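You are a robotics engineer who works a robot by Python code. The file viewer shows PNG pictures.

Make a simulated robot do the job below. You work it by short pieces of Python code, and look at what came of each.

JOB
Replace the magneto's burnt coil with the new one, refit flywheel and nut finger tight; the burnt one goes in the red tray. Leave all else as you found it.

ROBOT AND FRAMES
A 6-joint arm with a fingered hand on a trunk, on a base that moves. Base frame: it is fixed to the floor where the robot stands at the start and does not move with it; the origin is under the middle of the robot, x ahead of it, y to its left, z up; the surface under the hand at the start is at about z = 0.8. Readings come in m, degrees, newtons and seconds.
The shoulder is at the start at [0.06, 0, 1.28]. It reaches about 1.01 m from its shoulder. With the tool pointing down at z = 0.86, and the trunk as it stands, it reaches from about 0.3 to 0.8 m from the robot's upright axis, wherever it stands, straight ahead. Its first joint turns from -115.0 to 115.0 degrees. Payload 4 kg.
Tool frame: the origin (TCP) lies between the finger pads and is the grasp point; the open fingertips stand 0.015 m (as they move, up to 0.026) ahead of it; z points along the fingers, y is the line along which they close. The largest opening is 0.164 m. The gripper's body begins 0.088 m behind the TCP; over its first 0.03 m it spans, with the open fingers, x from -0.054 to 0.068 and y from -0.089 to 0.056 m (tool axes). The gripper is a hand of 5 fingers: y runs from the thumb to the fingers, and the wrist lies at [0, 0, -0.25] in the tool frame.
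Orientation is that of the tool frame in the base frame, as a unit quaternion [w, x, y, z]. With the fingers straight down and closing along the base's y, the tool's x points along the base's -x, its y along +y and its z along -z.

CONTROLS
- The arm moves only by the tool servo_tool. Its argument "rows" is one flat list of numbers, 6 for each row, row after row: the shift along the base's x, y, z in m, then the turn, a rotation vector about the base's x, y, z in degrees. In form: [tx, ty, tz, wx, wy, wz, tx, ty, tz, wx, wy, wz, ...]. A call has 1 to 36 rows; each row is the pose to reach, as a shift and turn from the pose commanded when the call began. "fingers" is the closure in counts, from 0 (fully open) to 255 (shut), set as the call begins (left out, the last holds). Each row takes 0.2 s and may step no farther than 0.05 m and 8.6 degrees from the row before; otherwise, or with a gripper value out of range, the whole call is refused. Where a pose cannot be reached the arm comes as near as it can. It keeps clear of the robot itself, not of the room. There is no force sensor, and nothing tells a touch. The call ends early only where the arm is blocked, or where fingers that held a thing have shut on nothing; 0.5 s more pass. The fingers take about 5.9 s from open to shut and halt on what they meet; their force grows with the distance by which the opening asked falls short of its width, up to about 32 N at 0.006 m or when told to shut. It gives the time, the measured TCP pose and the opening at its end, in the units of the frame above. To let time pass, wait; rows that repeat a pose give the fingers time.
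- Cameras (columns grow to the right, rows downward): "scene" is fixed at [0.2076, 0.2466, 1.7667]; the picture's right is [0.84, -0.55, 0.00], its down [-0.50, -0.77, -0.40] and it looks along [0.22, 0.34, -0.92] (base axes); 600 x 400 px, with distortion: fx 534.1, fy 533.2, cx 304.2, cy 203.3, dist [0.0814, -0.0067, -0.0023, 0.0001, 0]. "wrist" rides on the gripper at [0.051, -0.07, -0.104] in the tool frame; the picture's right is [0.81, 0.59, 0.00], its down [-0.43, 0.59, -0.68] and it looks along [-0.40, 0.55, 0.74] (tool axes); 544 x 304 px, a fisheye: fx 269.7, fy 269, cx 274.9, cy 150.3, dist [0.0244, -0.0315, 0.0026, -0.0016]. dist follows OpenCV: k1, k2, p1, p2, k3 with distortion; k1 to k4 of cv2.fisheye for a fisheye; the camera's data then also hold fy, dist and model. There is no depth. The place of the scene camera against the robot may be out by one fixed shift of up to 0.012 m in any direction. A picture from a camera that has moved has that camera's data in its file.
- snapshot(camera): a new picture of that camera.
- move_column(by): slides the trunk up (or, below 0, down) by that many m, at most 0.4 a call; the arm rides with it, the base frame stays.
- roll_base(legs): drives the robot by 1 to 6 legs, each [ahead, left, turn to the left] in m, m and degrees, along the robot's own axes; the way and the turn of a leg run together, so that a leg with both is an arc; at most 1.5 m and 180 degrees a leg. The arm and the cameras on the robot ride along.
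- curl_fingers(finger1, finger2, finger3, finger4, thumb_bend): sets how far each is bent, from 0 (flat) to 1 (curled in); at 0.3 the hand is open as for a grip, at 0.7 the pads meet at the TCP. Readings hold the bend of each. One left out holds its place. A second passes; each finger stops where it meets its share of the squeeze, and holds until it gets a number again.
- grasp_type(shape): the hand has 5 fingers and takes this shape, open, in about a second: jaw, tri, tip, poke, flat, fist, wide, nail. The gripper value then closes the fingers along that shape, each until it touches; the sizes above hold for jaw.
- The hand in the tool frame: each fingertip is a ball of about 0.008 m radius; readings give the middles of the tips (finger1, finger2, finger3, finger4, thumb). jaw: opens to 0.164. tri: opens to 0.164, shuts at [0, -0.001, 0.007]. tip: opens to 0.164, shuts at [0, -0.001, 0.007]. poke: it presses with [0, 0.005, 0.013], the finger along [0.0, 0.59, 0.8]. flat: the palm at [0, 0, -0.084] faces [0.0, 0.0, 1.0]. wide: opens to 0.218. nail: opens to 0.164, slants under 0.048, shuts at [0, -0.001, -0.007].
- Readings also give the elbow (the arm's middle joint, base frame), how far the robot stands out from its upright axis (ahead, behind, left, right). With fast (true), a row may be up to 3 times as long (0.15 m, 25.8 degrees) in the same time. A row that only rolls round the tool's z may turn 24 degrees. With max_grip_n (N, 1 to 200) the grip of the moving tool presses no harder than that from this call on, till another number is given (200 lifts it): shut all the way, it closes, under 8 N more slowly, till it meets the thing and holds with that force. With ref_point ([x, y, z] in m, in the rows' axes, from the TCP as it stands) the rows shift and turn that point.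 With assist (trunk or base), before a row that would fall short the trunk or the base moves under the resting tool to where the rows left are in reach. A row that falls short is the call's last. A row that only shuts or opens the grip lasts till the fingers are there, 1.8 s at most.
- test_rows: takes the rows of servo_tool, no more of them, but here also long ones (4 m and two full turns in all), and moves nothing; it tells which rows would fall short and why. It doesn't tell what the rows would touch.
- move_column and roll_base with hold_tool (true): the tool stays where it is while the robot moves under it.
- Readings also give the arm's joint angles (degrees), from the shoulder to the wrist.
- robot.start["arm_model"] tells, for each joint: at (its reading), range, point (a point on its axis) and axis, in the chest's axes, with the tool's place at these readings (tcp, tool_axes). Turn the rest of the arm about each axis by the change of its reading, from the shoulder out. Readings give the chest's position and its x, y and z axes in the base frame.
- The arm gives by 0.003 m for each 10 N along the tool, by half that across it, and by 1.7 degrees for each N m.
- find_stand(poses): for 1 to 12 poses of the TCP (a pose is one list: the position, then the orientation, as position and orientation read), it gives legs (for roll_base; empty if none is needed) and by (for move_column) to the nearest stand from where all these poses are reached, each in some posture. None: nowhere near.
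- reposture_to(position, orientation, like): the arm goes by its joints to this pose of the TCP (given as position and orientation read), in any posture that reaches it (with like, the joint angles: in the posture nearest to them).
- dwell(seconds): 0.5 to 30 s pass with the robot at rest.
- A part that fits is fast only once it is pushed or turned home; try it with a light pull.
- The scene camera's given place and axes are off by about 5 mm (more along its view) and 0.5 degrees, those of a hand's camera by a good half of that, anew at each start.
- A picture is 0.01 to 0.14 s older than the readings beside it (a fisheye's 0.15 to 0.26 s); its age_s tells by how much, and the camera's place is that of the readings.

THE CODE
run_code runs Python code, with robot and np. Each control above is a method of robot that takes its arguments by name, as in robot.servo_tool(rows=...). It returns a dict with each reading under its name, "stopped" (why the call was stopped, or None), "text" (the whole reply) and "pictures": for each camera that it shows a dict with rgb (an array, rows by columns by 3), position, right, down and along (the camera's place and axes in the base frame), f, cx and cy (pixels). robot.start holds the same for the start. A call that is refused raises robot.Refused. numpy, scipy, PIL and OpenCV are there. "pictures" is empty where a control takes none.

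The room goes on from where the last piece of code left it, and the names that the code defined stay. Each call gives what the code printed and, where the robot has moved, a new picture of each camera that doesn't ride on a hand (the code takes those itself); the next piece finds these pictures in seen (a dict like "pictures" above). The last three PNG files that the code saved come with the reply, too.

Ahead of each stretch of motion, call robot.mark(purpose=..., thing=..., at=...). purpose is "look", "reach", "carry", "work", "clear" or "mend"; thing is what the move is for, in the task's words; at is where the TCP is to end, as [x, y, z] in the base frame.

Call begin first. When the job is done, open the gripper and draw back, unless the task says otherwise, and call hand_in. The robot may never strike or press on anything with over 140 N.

Request:
begin()

```text
The code runs in /workdir/runs/start0.
time_s: 0.0
position: [0.5034, 0.0699, 0.9778]
orientation: [-0.001, 0.0, 1.0, -0.001]
width: 0.1642
shape: jaw
bend: [0.3, 0.3, 0.3, 0.3, 0.3]
fingertips: [[0.0851, -0.0281, 0.0066], [0.0516, 0.0732, 0.0072], [-0.053, 0.0731, 0.0069], [-0.0853, -0.0281, 0.0067], [0.0001, -0.0906, 0.0073]]
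joint angles: [-9.0, 31.1, 0.0, 119.5, 0.0, 29.3, -81.0]
elbow: [0.2726, 0.0326, 1.5634]
trunk travel left (down, up): [-0.808, 0.182]
robot x, y, heading: [0.0001, 0.0033, -0.0]
stands out: [0.601, 0.308, 0.314, 0.308]
chest position: [0.0021, 0.0008, 1.28]
chest axes: [[1.0, 0.0, -0.0014], [0.0, 1.0, -0.0012], [0.0014, 0.0012, 1.0]]
at 0 s; pictures: scene
```

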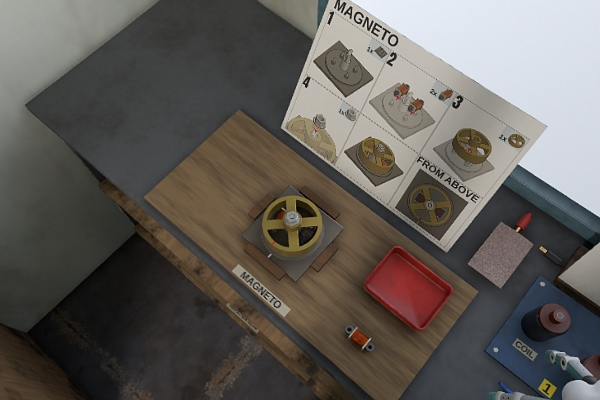

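```python
import numpy as np, cv2
from PIL import Image
print(robot.start.keys())
for k,v in robot.start.items():
    if k not in('pictures','text'): print(k,v)
s=robot.snapshot(camera='scene')
p=s['pictures']['scene']
print({k:v for k,v in p.items() if k!='rgb'})
im=Image.fromarray(p['rgb'])
im.resize((1800,1200),Image.LANCZOS).save('a.png')
im.crop((270,0,560,260)).resize((1450,1300),Image.LANCZOS).save('b.png')
w=robot.snapshot(camera='wrist')['pictures']['wrist']
print({k:v for k,v in w.items() if k!='rgb'})
Image.fromarray(w['rgb']).resize((1632,912),Image.LANCZOS).save('c.png')
```

```text
dict_keys(['stopped', 'text', 'time_s', 'position', 'orientation', 'width', 'shape', 'bend', 'fingertips', 'joint angles', 'elbow', 'trunk travel left (down, up)', 'robot x, y, heading', 'stands out', 'chest position', 'chest axes', 'pictures', 'arm_model'])
stopped None
time_s 0.0
position [0.5034, 0.0699, 0.9778]
orientation [-0.001, 0.0, 1.0, -0.001]
width 0.1642
shape jaw
bend [0.3, 0.3, 0.3, 0.3, 0.3]
fingertips [[0.0851, -0.0281, 0.0066], [0.0516, 0.0732, 0.0072], [-0.053, 0.0731, 0.0069], [-0.0853, -0.0281, 0.0067], [0.0001, -0.0906, 0.0073]]
joint angles [-9.0, 31.1, 0.0, 119.5, 0.0, 29.3, -81.0]
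elbow [0.2726, 0.0326, 1.5634]
trunk travel left (down, up) [-0.808, 0.182]
robot x, y, heading [0.0001, 0.0033, -0.0]
stands out [0.601, 0.308, 0.314, 0.308]
chest position [0.0021, 0.0008, 1.28]
chest axes [[1.0, 0.0, -0.0014], [0.0, 1.0, -0.0012], [0.0014, 0.0012, 1.0]]
arm_model {'at': [-9.0, 31.14, 0.0, 119.51, 0.0, 29.33, -81.01], 'range': [[-112.0, 112.0], [-18.0, 155.0], [0.0, 0.0], [2.0, 147.0], [-164.0, 164.0], [-81.0, 81.0], [-172.0, 172.0]], 'point': [[0.0583, -0.0014, -0.0996], [0.0582, -0.0015, 0.0004], [0.1121, 0.007, 0.0911], [0.2709, 0.0319, 0.2825], [0.3672, 0.0473, 0.189], [0.5006, 0.0686, -0.0503], [0.5008, 0.0687, -0.1203]], 'axis': [[0.0014, 0.0012, -1.0], [-0.1564, 0.9877, 0.0009], [0.0, 0.0, 0.0], [-0.1564, 0.9877, 0.0009], [0.4854, 0.0777, -0.8708], [-0.1563, 0.9877, 0.001], [0.0018, 0.0013, -1.0]], 'slides': [False, False, False, False, False, False, False], 'tcp': [0.5011, 0.0689, -0.3003], 'tool_axes': [[-1.0, 0.0, -0.0018], [0.0, 1.0, 0.0013], [0.0018, 0.0013, -1.0]]}
{'position': array([0.2076, 0.2466, 1.7667]), 'right': array([ 0.8375, -0.5465,  0.    ]), 'down': array([-0.5003, -0.7666, -0.4025]), 'along': array([ 0.22  ,  0.3371, -0.9154]), 'f': 534.1, 'cx': 304.2, 'cy': 203.3, 'fy': 533.2, 'dist': array([ 0.0814, -0.0067, -0.0023,  0.0001,  0.    ]), 'model': 'radial', 'age_s': 0.094}
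{'position': array([4.5270e-01, 1.0000e-03, 1.0802e+00]), 'right': array([-0.8093,  0.5874, -0.0018]), 'down': array([0.4318, 0.597 , 0.676 ]), 'along': array([ 0.3982,  0.5464, -0.7368]), 'f': 269.7, 'cx': 274.9, 'cy': 150.3, 'fy': 269.0, 'dist': array([ 0.0244, -0.0315,  0.0026, -0.0016]), 'model': 'fisheye', 'age_s': 0.156}
at 0 s; pictures: a.png, b.png, c.png
```

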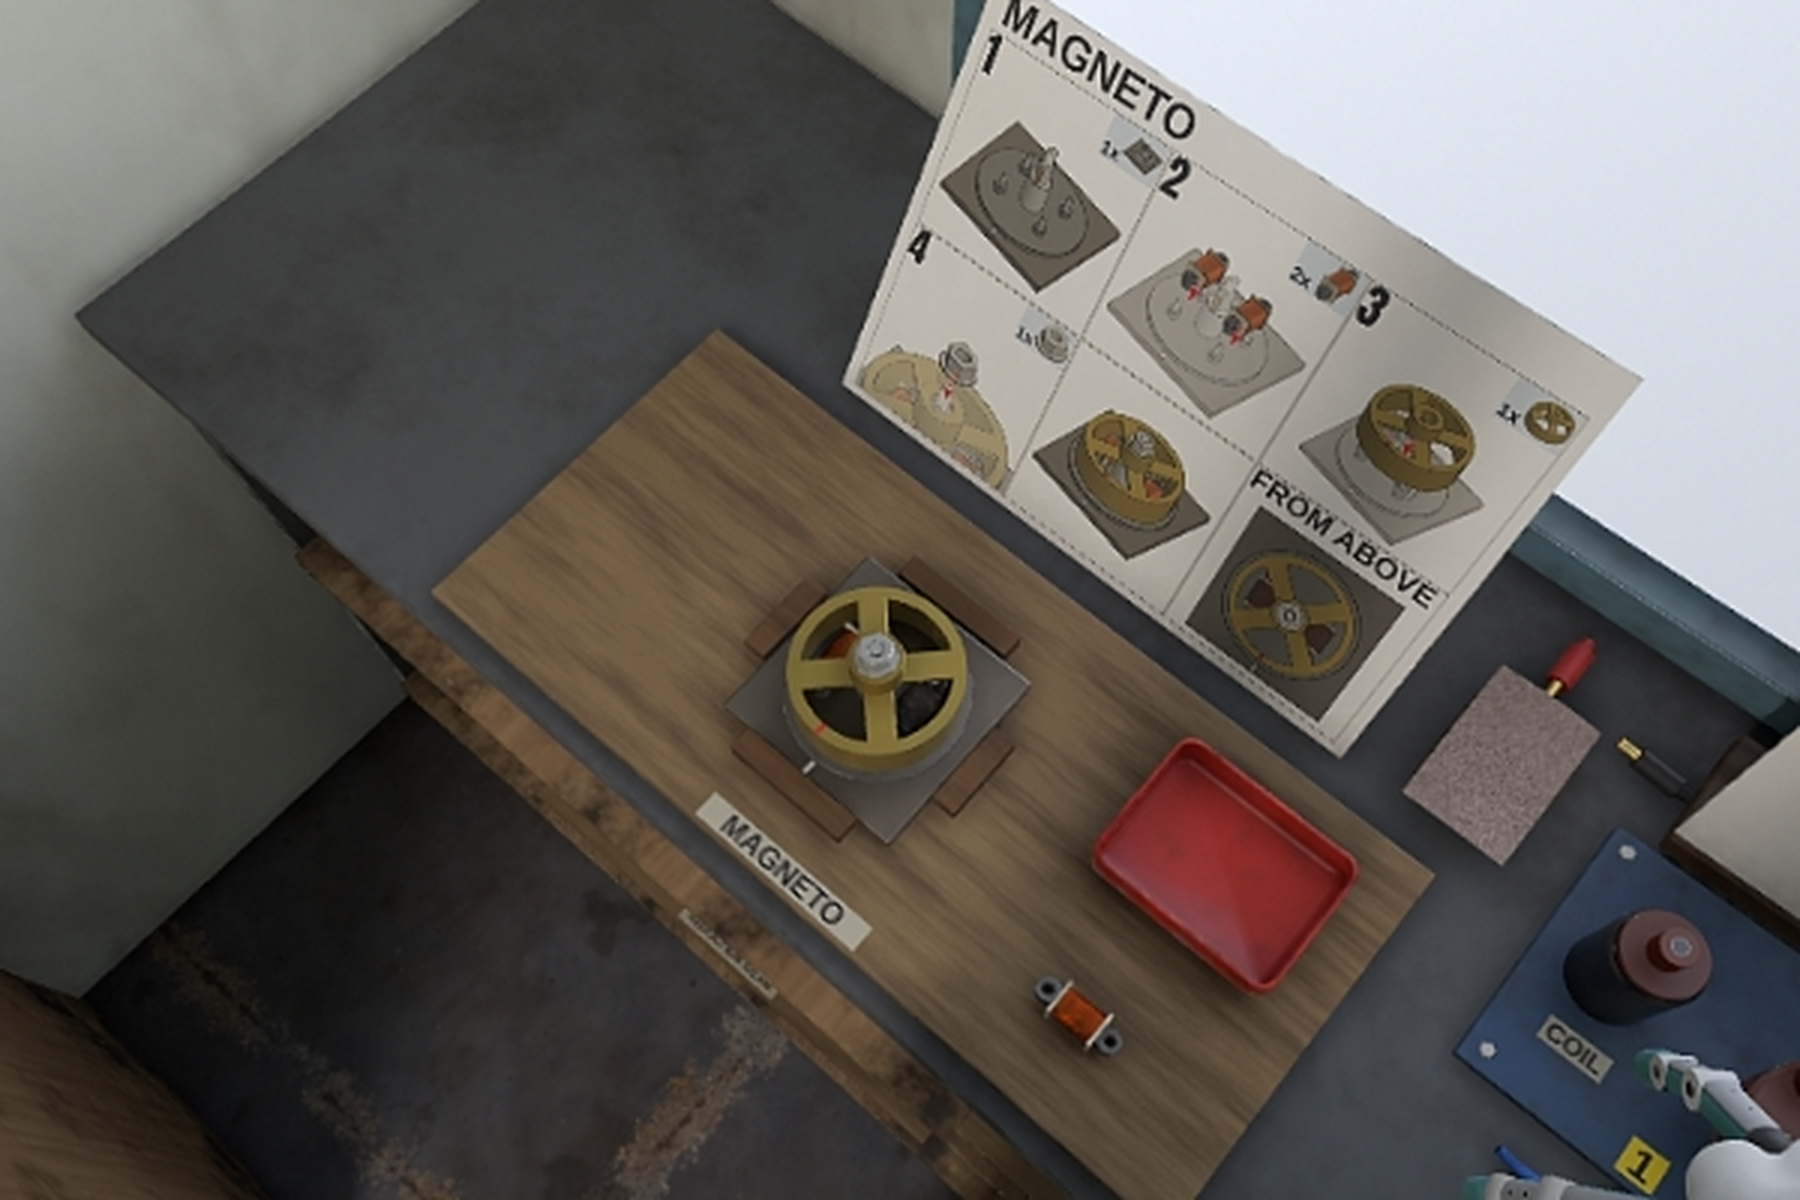

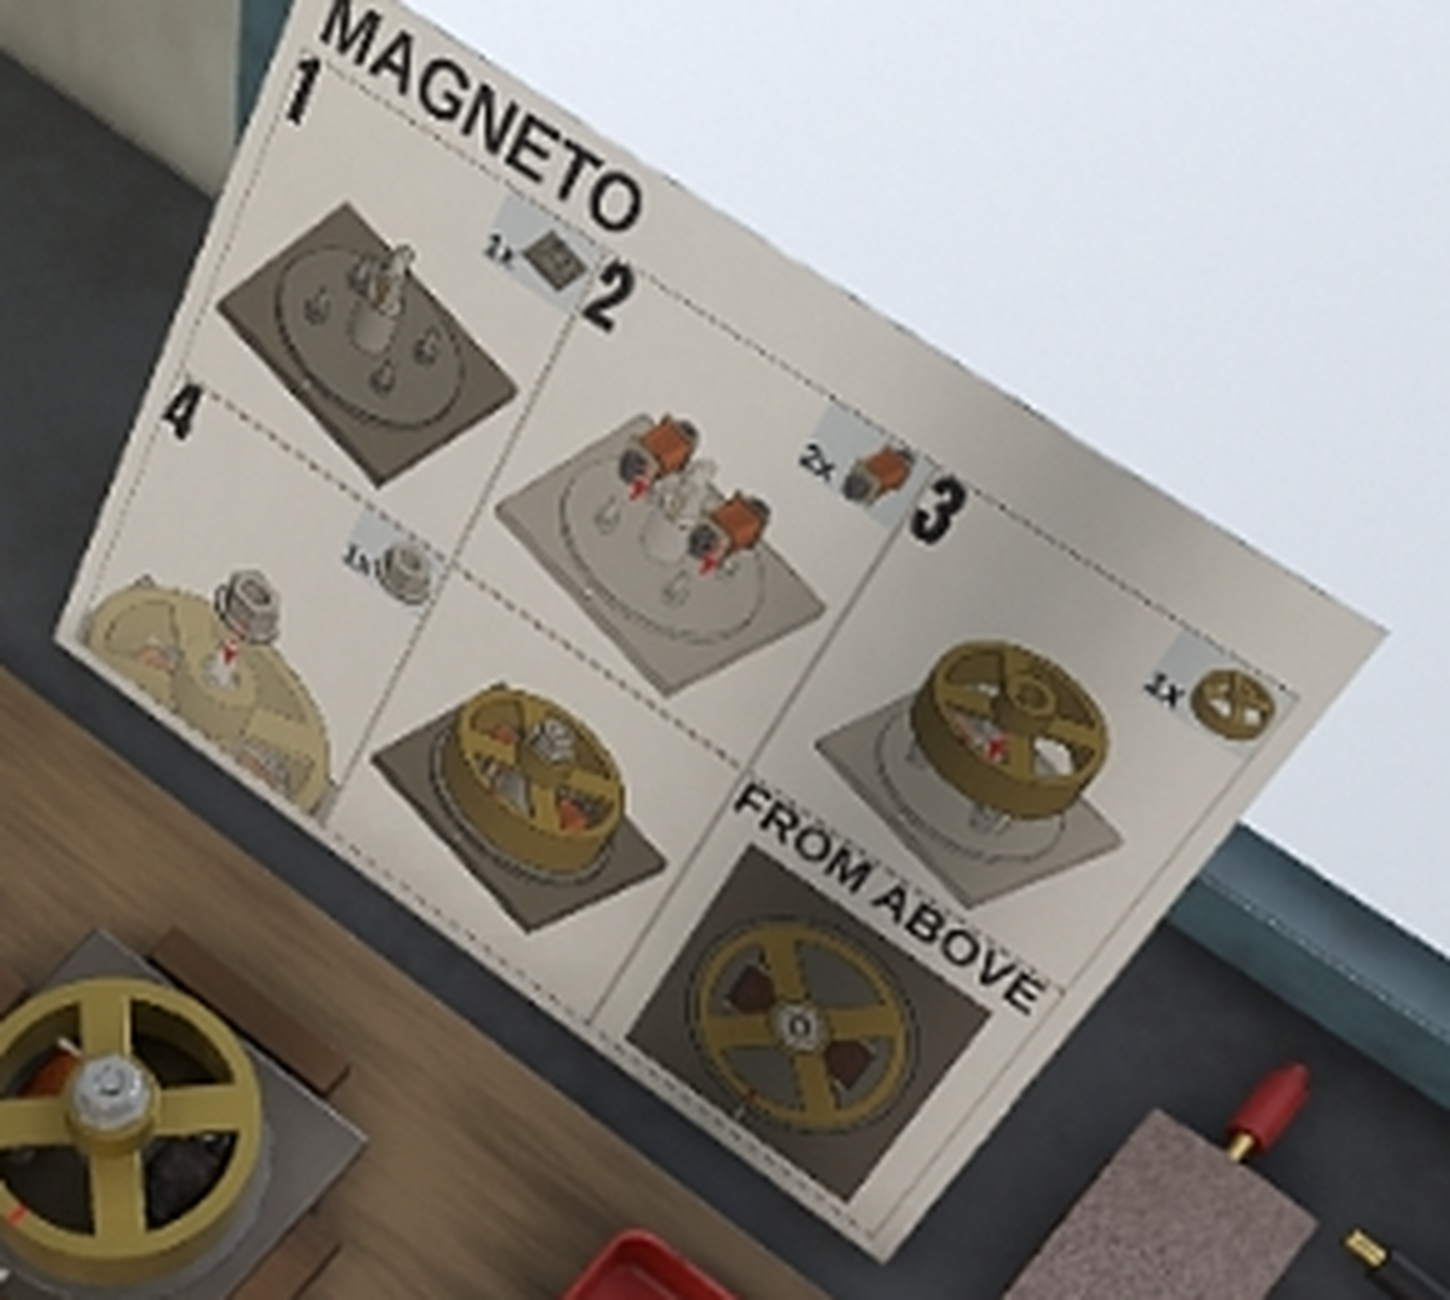

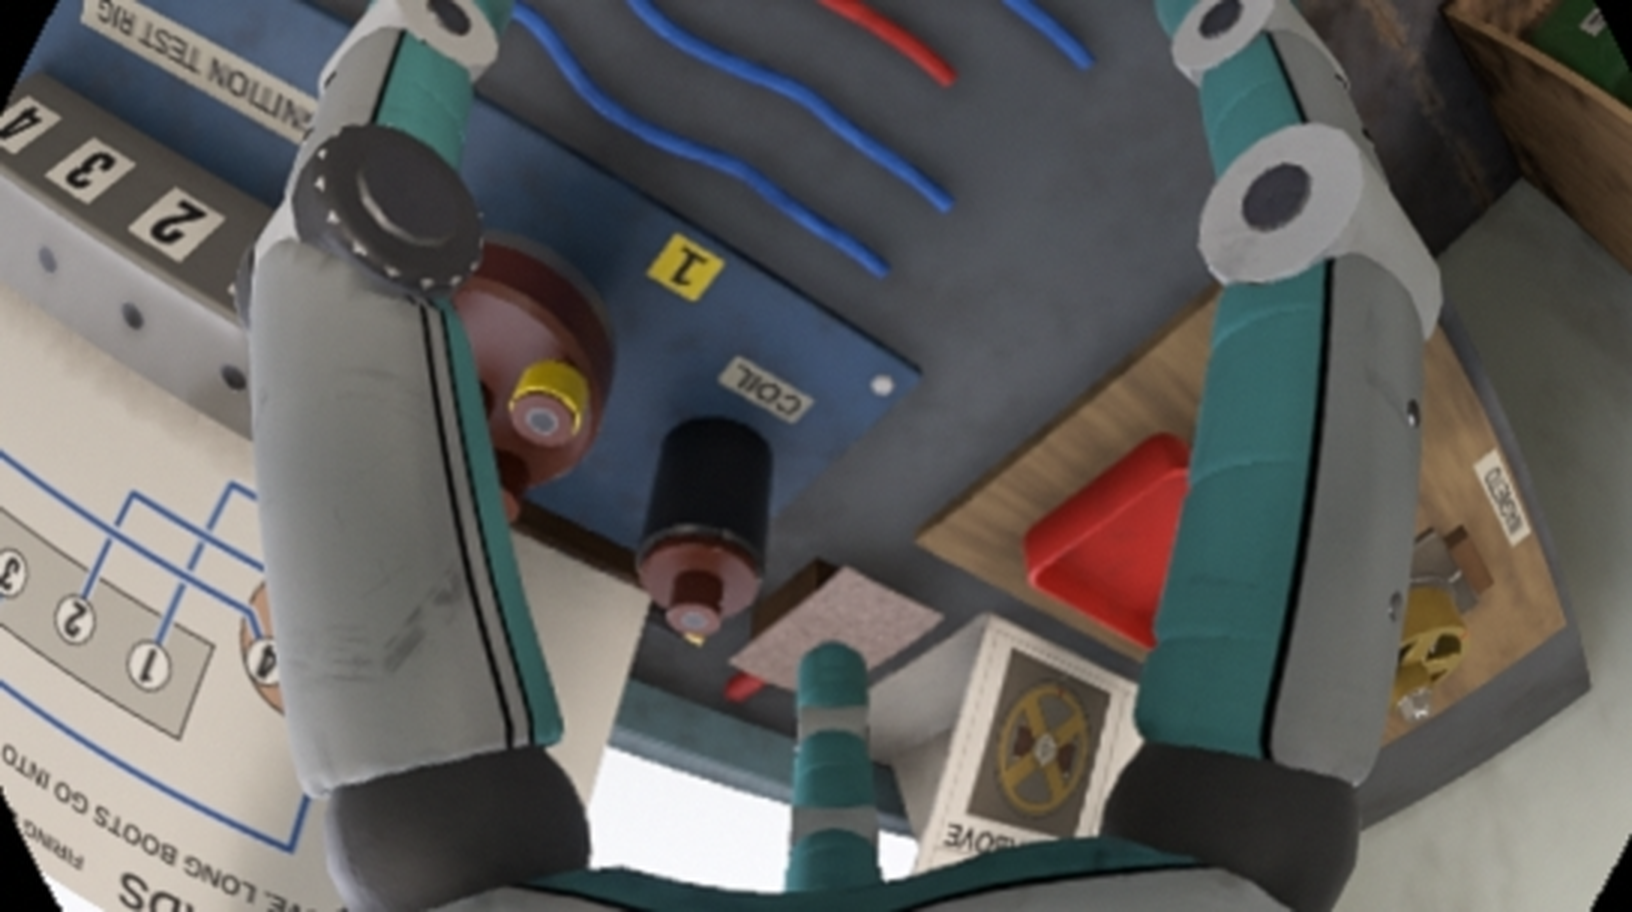

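```python
from scipy.spatial.transform import Rotation as Rot
def K(c): return np.array([[c['f'],0,c['cx']],[0,c['fy'],c['cy']],[0,0,1.]])
def Rc(c):
    M=np.array([c['right'],c['down'],c['along']],float).T
    u,s,vt=np.linalg.svd(M); return u@vt
def ray(c,uv):
    uv=np.array(uv,float).reshape(-1,1,2)
    if c['model']=='fisheye': n=cv2.fisheye.undistortPoints(uv,K(c),np.array(c['dist'],float))
    else: n=cv2.undistortPoints(uv,K(c),np.array(c['dist'],float))
    n=n.reshape(-1,2); d=np.c_[n,np.ones(len(n))]@Rc(c).T
    return d/np.linalg.norm(d,axis=1)[:,None]
def bp(c,uv,z):
    d=ray(c,uv); o=np.array(c['position']); t=(z-o[2])/d[:,2]
    return np.squeeze(o+d*t[:,None])
def proj(c,P):
    P=(np.array(P,float).reshape(-1,3)-c['position'])@Rc(c)
    if c['model']=='fisheye':
        r=np.hypot(P[:,0],P[:,1])+1e-12; th=np.arctan2(r,P[:,2]); k=c['dist']
        td=th*(1+k[0]*th**2+k[1]*th**4+k[2]*th**6+k[3]*th**8)
        return np.c_[c['f']*td*P[:,0]/r+c['cx'],c['fy']*td*P[:,1]/r+c['cy']]
    x=P[:,0]/P[:,2];y=P[:,1]/P[:,2];k1,k2,p1,p2,k3=c['dist'];r2=x*x+y*y
    g=1+k1*r2+k2*r2**2+k3*r2**3
    return np.c_[c['f']*(x*g+2*p1*x*y+p2*(r2+2*x*x))+c['cx'],c['fy']*(y*g+p1*(r2+2*y*y)+2*p2*x*y)+c['cy']]
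def crop(c,box,s,fn,pts=None,grid=10,gain=1.0,gamma=1.0):
    x0,y0,x1,y1=box
    a=c['rgb'][y0:y1,x0:x1]
    a=(255*np.clip(gain*(a/255.)**gamma,0,1)).astype(np.uint8)
    a=cv2.resize(a,None,fx=s,fy=s,interpolation=cv2.INTER_CUBIC)
    if grid:
        for x in range(-(-x0//grid)*grid,x1,grid):
            X=int((x-x0+.5)*s); cv2.line(a,(X,0),(X,8),(255,255,0),1); cv2.putText(a,str(x),(X-12,20),0,.4,(255,255,0),1)
        for y in range(-(-y0//grid)*grid,y1,grid):
            Y=int((y-y0+.5)*s); cv2.line(a,(0,Y),(8,Y),(255,255,0),1); cv2.putText(a,str(y),(10,Y+4),0,.4,(255,255,0),1)
    if pts is not None:
        for u,v in pts: cv2.circle(a,(int((u-x0+.5)*s),int((v-y0+.5)*s)),1,(0,255,255),-1)
    if fn: Image.fromarray(a).save(fn)
    return a
def ortho(c,cx,cy,z,half,fn=None,n=900,step=0.01,gamma=1.0):
    # picture: up = +x, left = +y
    g=np.linspace(half,-half,n); X,Y=np.meshgrid(cx+g,cy+g,indexing='ij')
    uv=proj(c,np.c_[X.ravel(),Y.ravel(),np.full(n*n,z)]).astype(np.float32)
    a=cv2.remap(c['rgb'],uv[:,0].reshape(n,n),uv[:,1].reshape(n,n),cv2.INTER_CUBIC)
    a=(255*(a/255.)**gamma).astype(np.uint8)
    if step:
      for x in np.arange(np.ceil((cx-half)/step)*step,cx+half,step):
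        Yp=int(round((cx+half-x)/(2*half)*(n-1))); cv2.line(a,(0,Yp),(8,Yp),(255,255,0),1); cv2.putText(a,'%.3f'%x,(10,Yp+4),0,.35,(255,255,0),1)
        for y in np.arange(np.ceil((cy-half)/step)*step,cy+half,step):
            Xp=int(round((cy+half-y)/(2*half)*(n-1))); cv2.circle(a,(Xp,Yp),1,(0,255,255),-1)
      for y in np.arange(np.ceil((cy-half)/step)*step,cy+half,step):
        Xp=int(round((cy+half-y)/(2*half)*(n-1))); cv2.line(a,(Xp,0),(Xp,8),(255,255,0),1); cv2.putText(a,'%.3f'%y,(Xp-16,20),0,.35,(255,255,0),1)
    if fn: Image.fromarray(a).save(fn)
    return a
S0=p
crop(S0,(230,175,350,295),10,'a.png',gamma=.8)
print(bp(S0,[(292,217)],.88),bp(S0,[(359,338)],.83),bp(S0,[(408,287)],.82))
print(bp(S0,[(239.5,109.5),(144,197.5),(477.5,291.5)],.81))
ortho(S0,.4,.58,.81,.4,'b.png',n=1200,step=.05)
crop(S0,(335,315,385,365),16,'c.png',gamma=.8)
W0=w
# triangulate mat corner
def tri(obs):
    A=np.zeros((3,3));b=np.zeros(3);L=[]
    for c,uv in obs:
        d=ray(c,[uv])[0];M=np.eye(3)-np.outer(d,d);A+=M;b+=M@c['position'];L.append((M,c['position']))
    P=np.linalg.solve(A,b);return P,[round(float(np.linalg.norm(M@(P-o))),4) for M,o in L]
print(tri([(S0,(477.5,291.5)),(W0,(305,180))]))
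print(tri([(S0,(495.3,349.5)),(W0,(293.5,128))]))
```

```text
[0.38766416 0.56256062 0.88      ] [0.37309618 0.32807179 0.83      ] [0.50152861 0.35440571 0.82      ]
[[0.44146066 0.85483519 0.81      ]
 [0.18226631 0.77997478 0.81      ]
 [0.60429497 0.28138536 0.81      ]]
(array([0.60238932, 0.28176845, 0.80724092]), [0.0028, 0.0028])
(array([0.56132289, 0.18748503, 0.80571973]), [0.0025, 0.0025])
at 0 s; pictures: a.png, b.png, c.png
```

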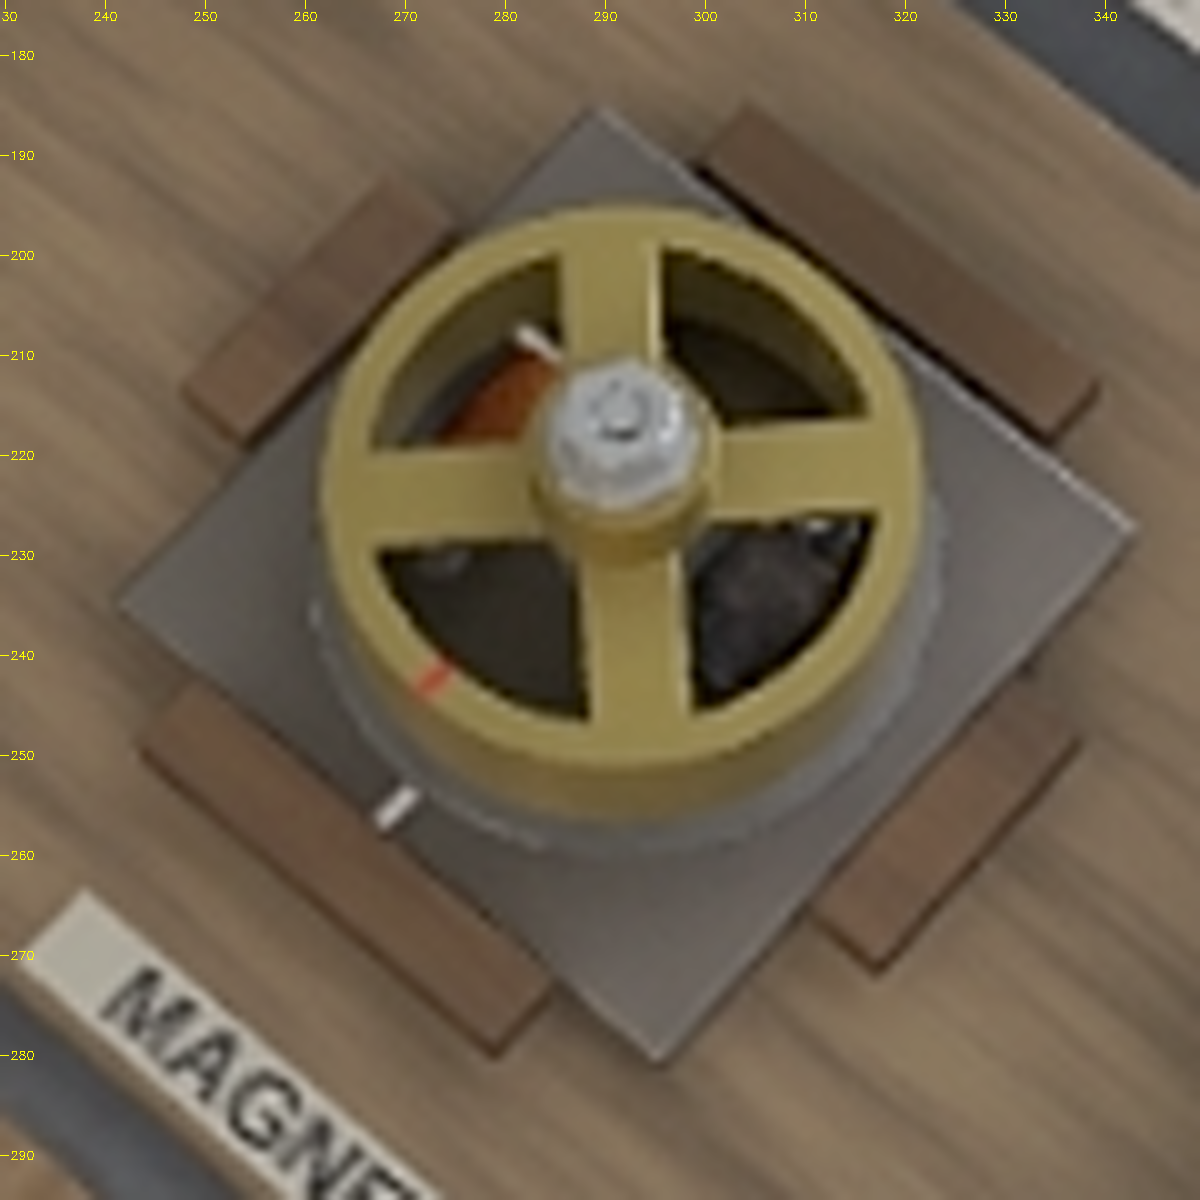

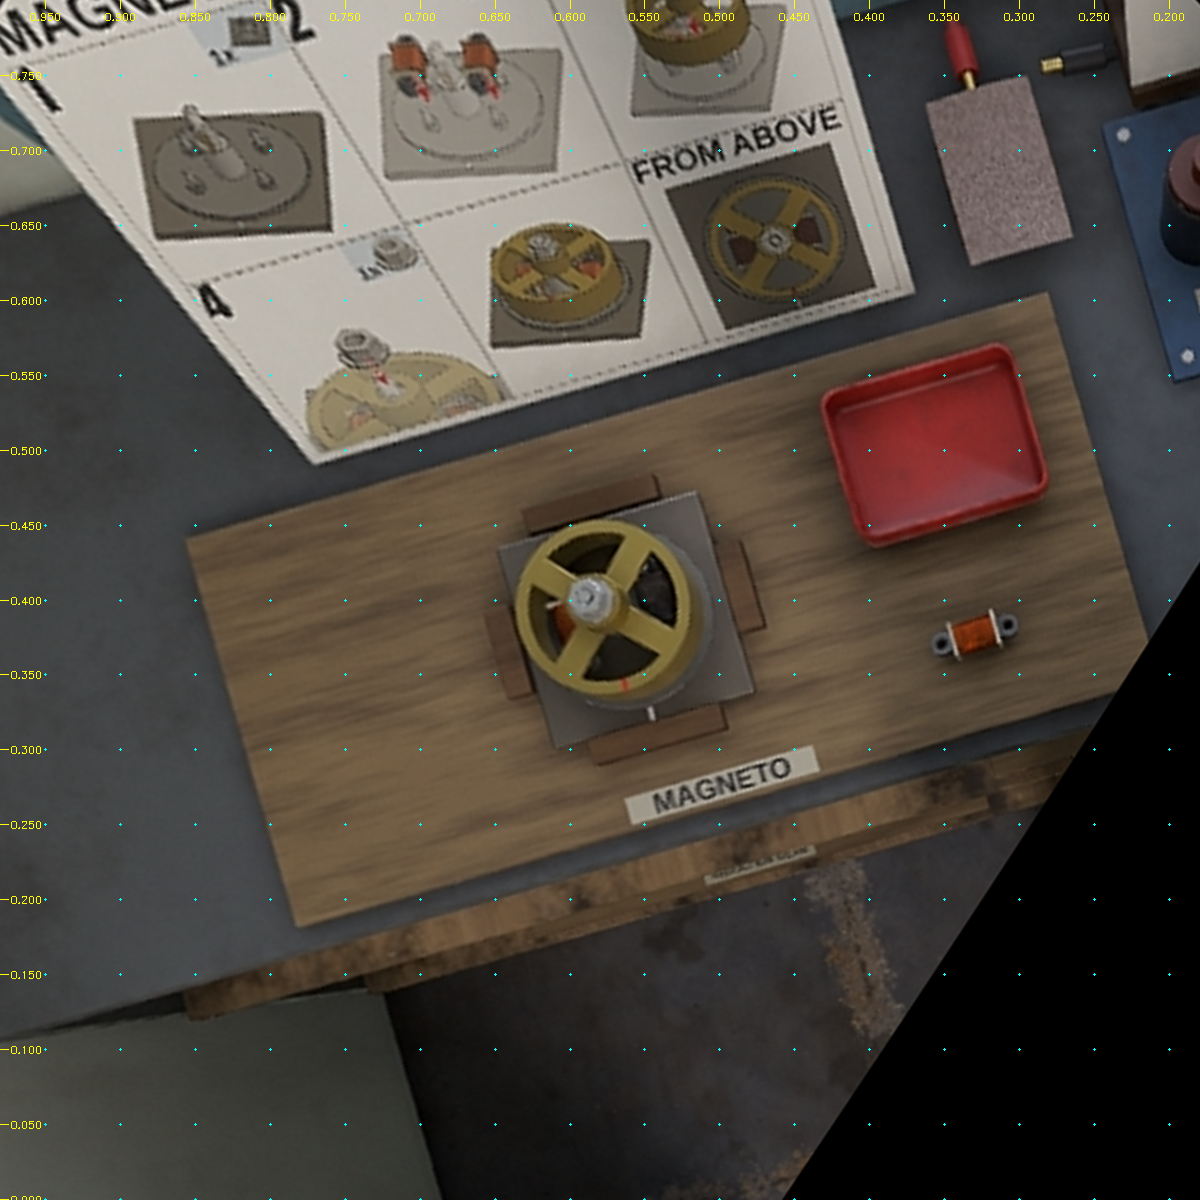

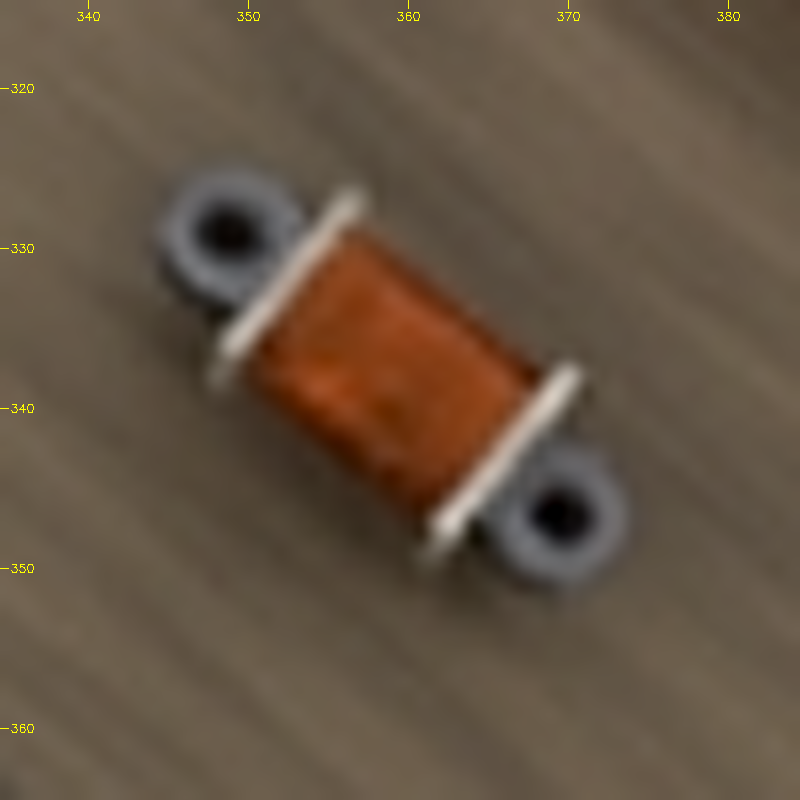

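```python
R0=Rot.from_quat([0,1,0,0])
def Rq(q): return Rot.from_quat([q[1],q[2],q[3],q[0]])
def Ryaw(psi): return Rot.from_euler('z',psi,degrees=True)*R0
CMD={'p':np.array(robot.start['position']),'psi':0.0}
LOG=[]
def show(r):
    R=Rq(r['orientation']); e=(R*R0.inv()).as_euler('zyx',degrees=True)
    print('t',r['time_s'],'pos',r['position'],'cmd',CMD['p'].round(4),round(CMD['psi'],1),'yaw,tilt',e.round(2),'w',r['width'],'stop',r['stopped'])
    print('  j',r['joint angles'],'bend',r['bend']); print('  tips',r['fingertips'])
def mkrows(path):
    rows=[]
    for q in path:
        rows+=list(np.array(q[:3])-CMD['p'])+[0,0,q[3]-CMD['psi']]
    return [float(x) for x in rows]
def run(path,quiet=False,**kw):
    r=robot.servo_tool(rows=mkrows(path),**kw)
    CMD['p']=np.array(path[-1][:3],float); CMD['psi']=float(path[-1][3])
    LOG.append(r)
    if not quiet or r['stopped']: show(r)
    if r['stopped']: print(r['text'])
    return r
def here(): return np.r_[CMD['p'],CMD['psi']]
def ease(n):
    t=np.arange(1,n+1)/n; return .5*t+.5*(3*t*t-2*t**3)
def line(b,n,a=None):
    a=here() if a is None else np.array(a,float)
    return [a+(np.array(b,float)-a)*s for s in ease(n)]
def bez(ctrl,n,a=None):
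    from math import comb
    P=[here() if a is None else np.array(a,float)]+[np.array(c,float) for c in ctrl]; m=len(P)-1
    return [sum(comb(m,i)*s**i*(1-s)**(m-i)*P[i] for i in range(m+1)) for s in ease(n)]
WP={}
def wsnap(name):
    r=robot.snapshot(camera='wrist'); c=dict(r['pictures']['wrist'])
    rr=r if 'position' in r else LOG[-1]
    c['tp']=np.array(rr['position']); c['tq']=np.array(rr['orientation']); c['tips']=np.array(rr['fingertips'])
    WP[name]=c; return c
path=bez([(0.47,0.2,1.02,-25),(0.40,0.5,1.02,-85),(0.386,0.560,0.965,-110)],18)
print(robot.test_rows(rows=mkrows(path+[(0.386,0.56,0.92,-190)]))['text'])
```

```text
every row is in reach
fingertips at the last pose, as now bent (base frame): [[0.474, 0.573, 0.913], [0.425, 0.479, 0.913], [0.321, 0.498, 0.913], [0.307, 0.603, 0.913], [0.401, 0.649, 0.913]]
at 0 s; pictures: scene
```

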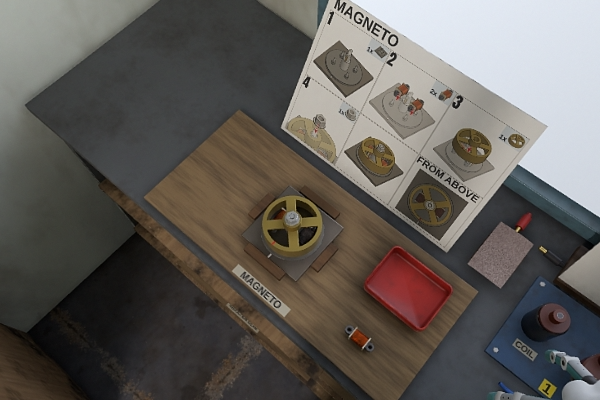

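```python
path=bez([(0.47,0.2,1.02,-30),(0.40,0.5,1.02,-80),(0.386,0.560,0.965,-110)],19)
print(np.abs(np.diff(np.array(path),axis=0)).max(0))
robot.mark(purpose='reach',thing='nut',at=[0.386,0.56,0.965])
r=run(path,fingers=60)
c=wsnap('n1')
crop(c,(0,0,544,304),3,'a.png',grid=20)
```

```text
[9.34485649e-03 3.92310867e-02 6.02025400e-03 7.88752022e+00]
t 5.0 pos [0.3841, 0.561, 0.9652] cmd [0.386 0.56  0.965] -110.0 yaw,tilt [-1.1011e+02 -4.0000e-02 -2.5000e-01] w 0.1246 stop None
  j [-59.9, 55.2, 0.0, 75.1, 0.1, 49.8, 79.9] bend [0.4, 0.4, 0.4, 0.39, 0.4]
  tips [[0.0677, -0.0218, 0.0054], [0.0411, 0.0569, 0.0078], [-0.0418, 0.0572, 0.0065], [-0.0667, -0.0213, 0.0064], [-0.0006, -0.0698, 0.0057]]
at 5 s; pictures: scene, a.png
```

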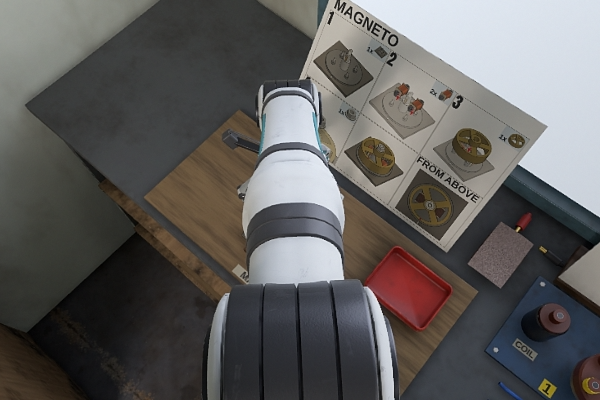

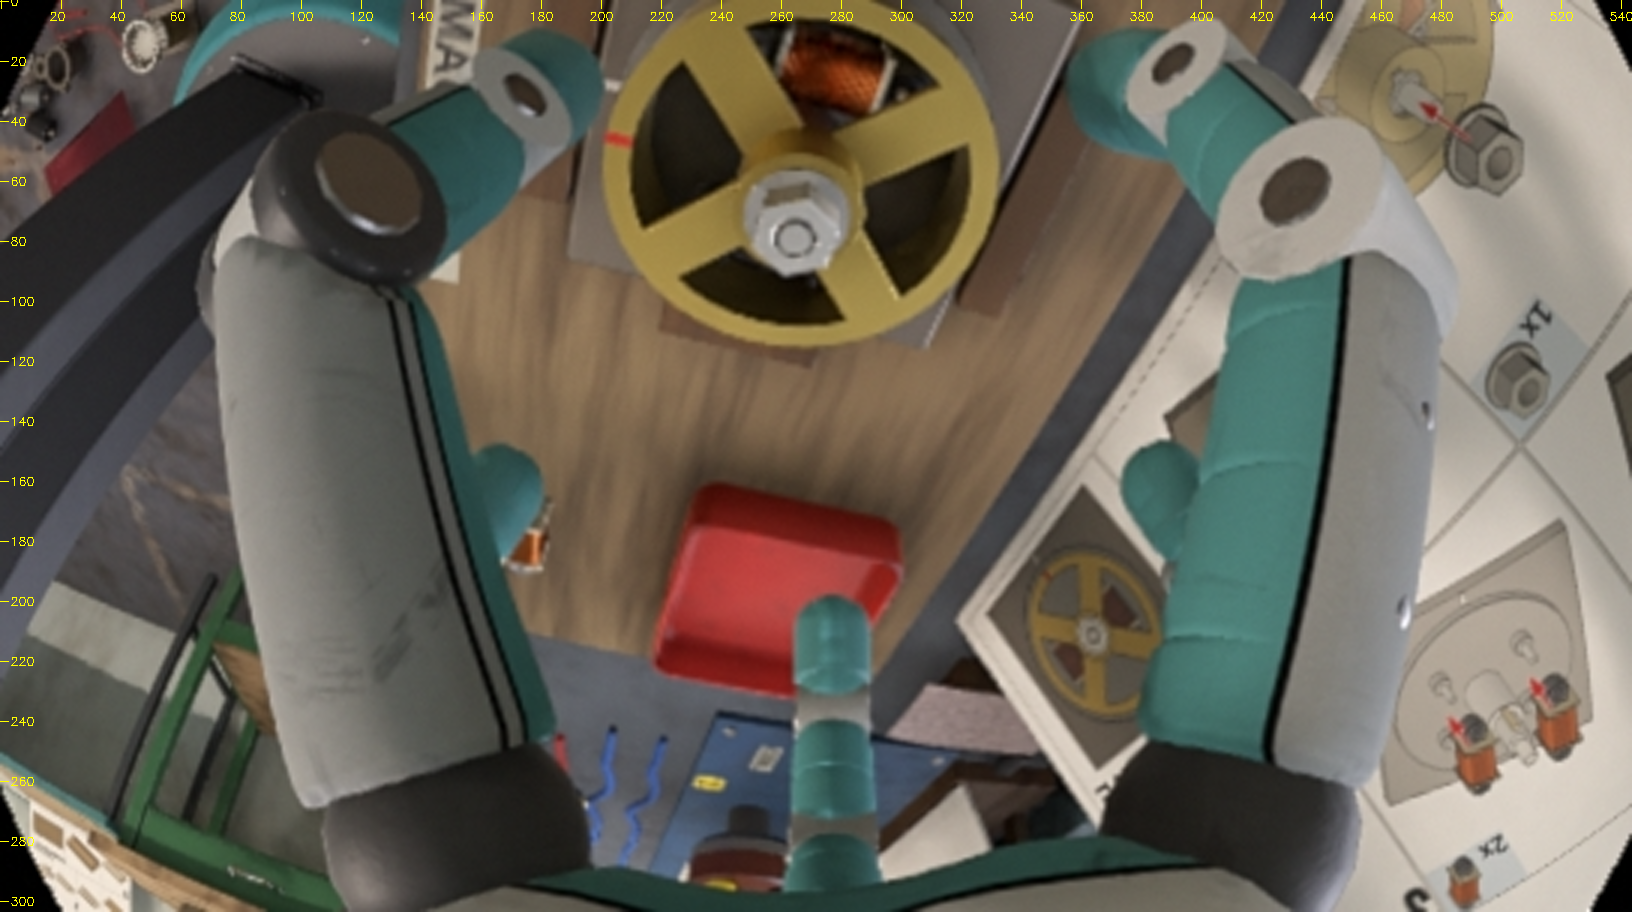

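```python
np.set_printoptions(suppress=True,precision=4)
c0=WP['n1']; c=wsnap('n1b')
for q in (c0,c): print(q['tp'],q['tq'],q['position'],q['along'],q['age_s'])
print(np.abs(c['rgb'].astype(float)-c0['rgb']).mean())
crop(c,(190,0,350,125),9,'a.png')
print('stud',tri([(S0,(291.5,215.3)),(c,(264.7,79))]))
print('red',tri([(S0,(273,242.5)),(c,(205.7,46.2))]))
print('corner',tri([(S0,(343.3,227)),(c,(308.5,115.5))]))
print('corner',tri([(S0,(295,280.5)),(c,(189,85.5))]))
print('sheet',tri([(S0,(446.5,252)),(c,(318.5,207)),(W0,(329,204.5))]))
print('bolt',tri([(S0,(495.3,349.5)),(W0,(293.5,128)),(c,(242.3,243.5))]))
```

```text
[0.3841 0.561  0.9652] [ 0.002  0.82   0.573 -0.001] [0.3366 0.6331 1.0689] [ 0.3769 -0.565  -0.734 ] 0.159
[0.3841 0.561  0.9652] [ 0.002  0.82   0.573 -0.001] [0.3366 0.6331 1.0689] [ 0.3769 -0.565  -0.734 ] 0.159
1.5689721200980393
stud (array([0.3813, 0.557 , 0.9035]), [0.0026, 0.0026])
red (array([0.3335, 0.5427, 0.8724]), [0.0013, 0.0013])
corner (array([0.466 , 0.5107, 0.8258]), [0.0028, 0.0028])
corner (array([0.3355, 0.4738, 0.8278]), [0.0005, 0.0005])
sheet (array([0.6036, 0.3673, 0.8072]), [0.0042, 0.0021, 0.0041])
bolt (array([0.5585, 0.1853, 0.8121]), [0.0039, 0.0028, 0.0017])
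at 5 s; pictures: a.png
```

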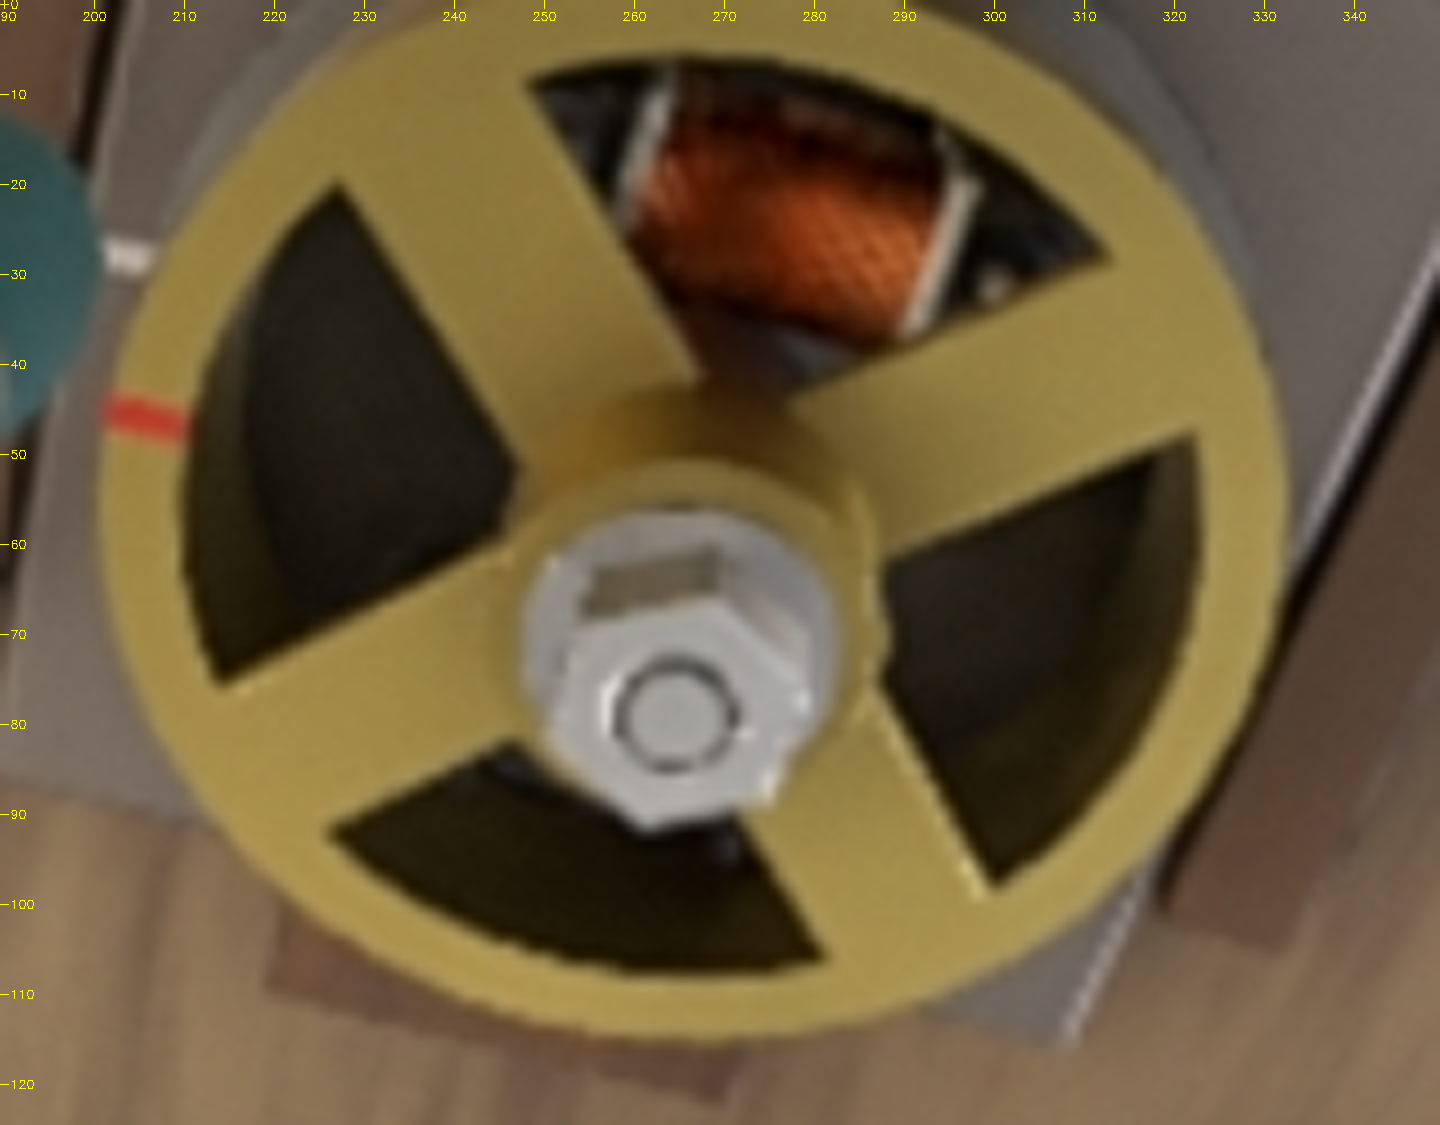

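```python
robot.mark(purpose='reach',thing='nut',at=[0.383,0.556,0.935])
r=run(line((0.383,0.555,0.937,-194),13),fingers=160)
c=wsnap('n2')
crop(c,(0,0,544,304),3,'a.png',grid=20)
crop(c,(190,10,360,150),8,'b.png')
```

```text
t 8.0 pos [0.3844, 0.5554, 0.9365] cmd [0.383 0.555 0.937] -194.0 yaw,tilt [165.98   0.    -0.  ] w 0.0601 stop None
  j [-59.7, 57.3, 0.0, 76.0, 0.1, 46.6, 163.8] bend [0.55, 0.55, 0.55, 0.55, 0.55]
  tips [[0.0374, -0.0119, 0.0068], [0.022, 0.0303, 0.0069], [-0.0224, 0.0301, 0.0067], [-0.0373, -0.0118, 0.0063], [0.0001, -0.0382, 0.0067]]
at 8 s; pictures: scene, a.png, b.png
```

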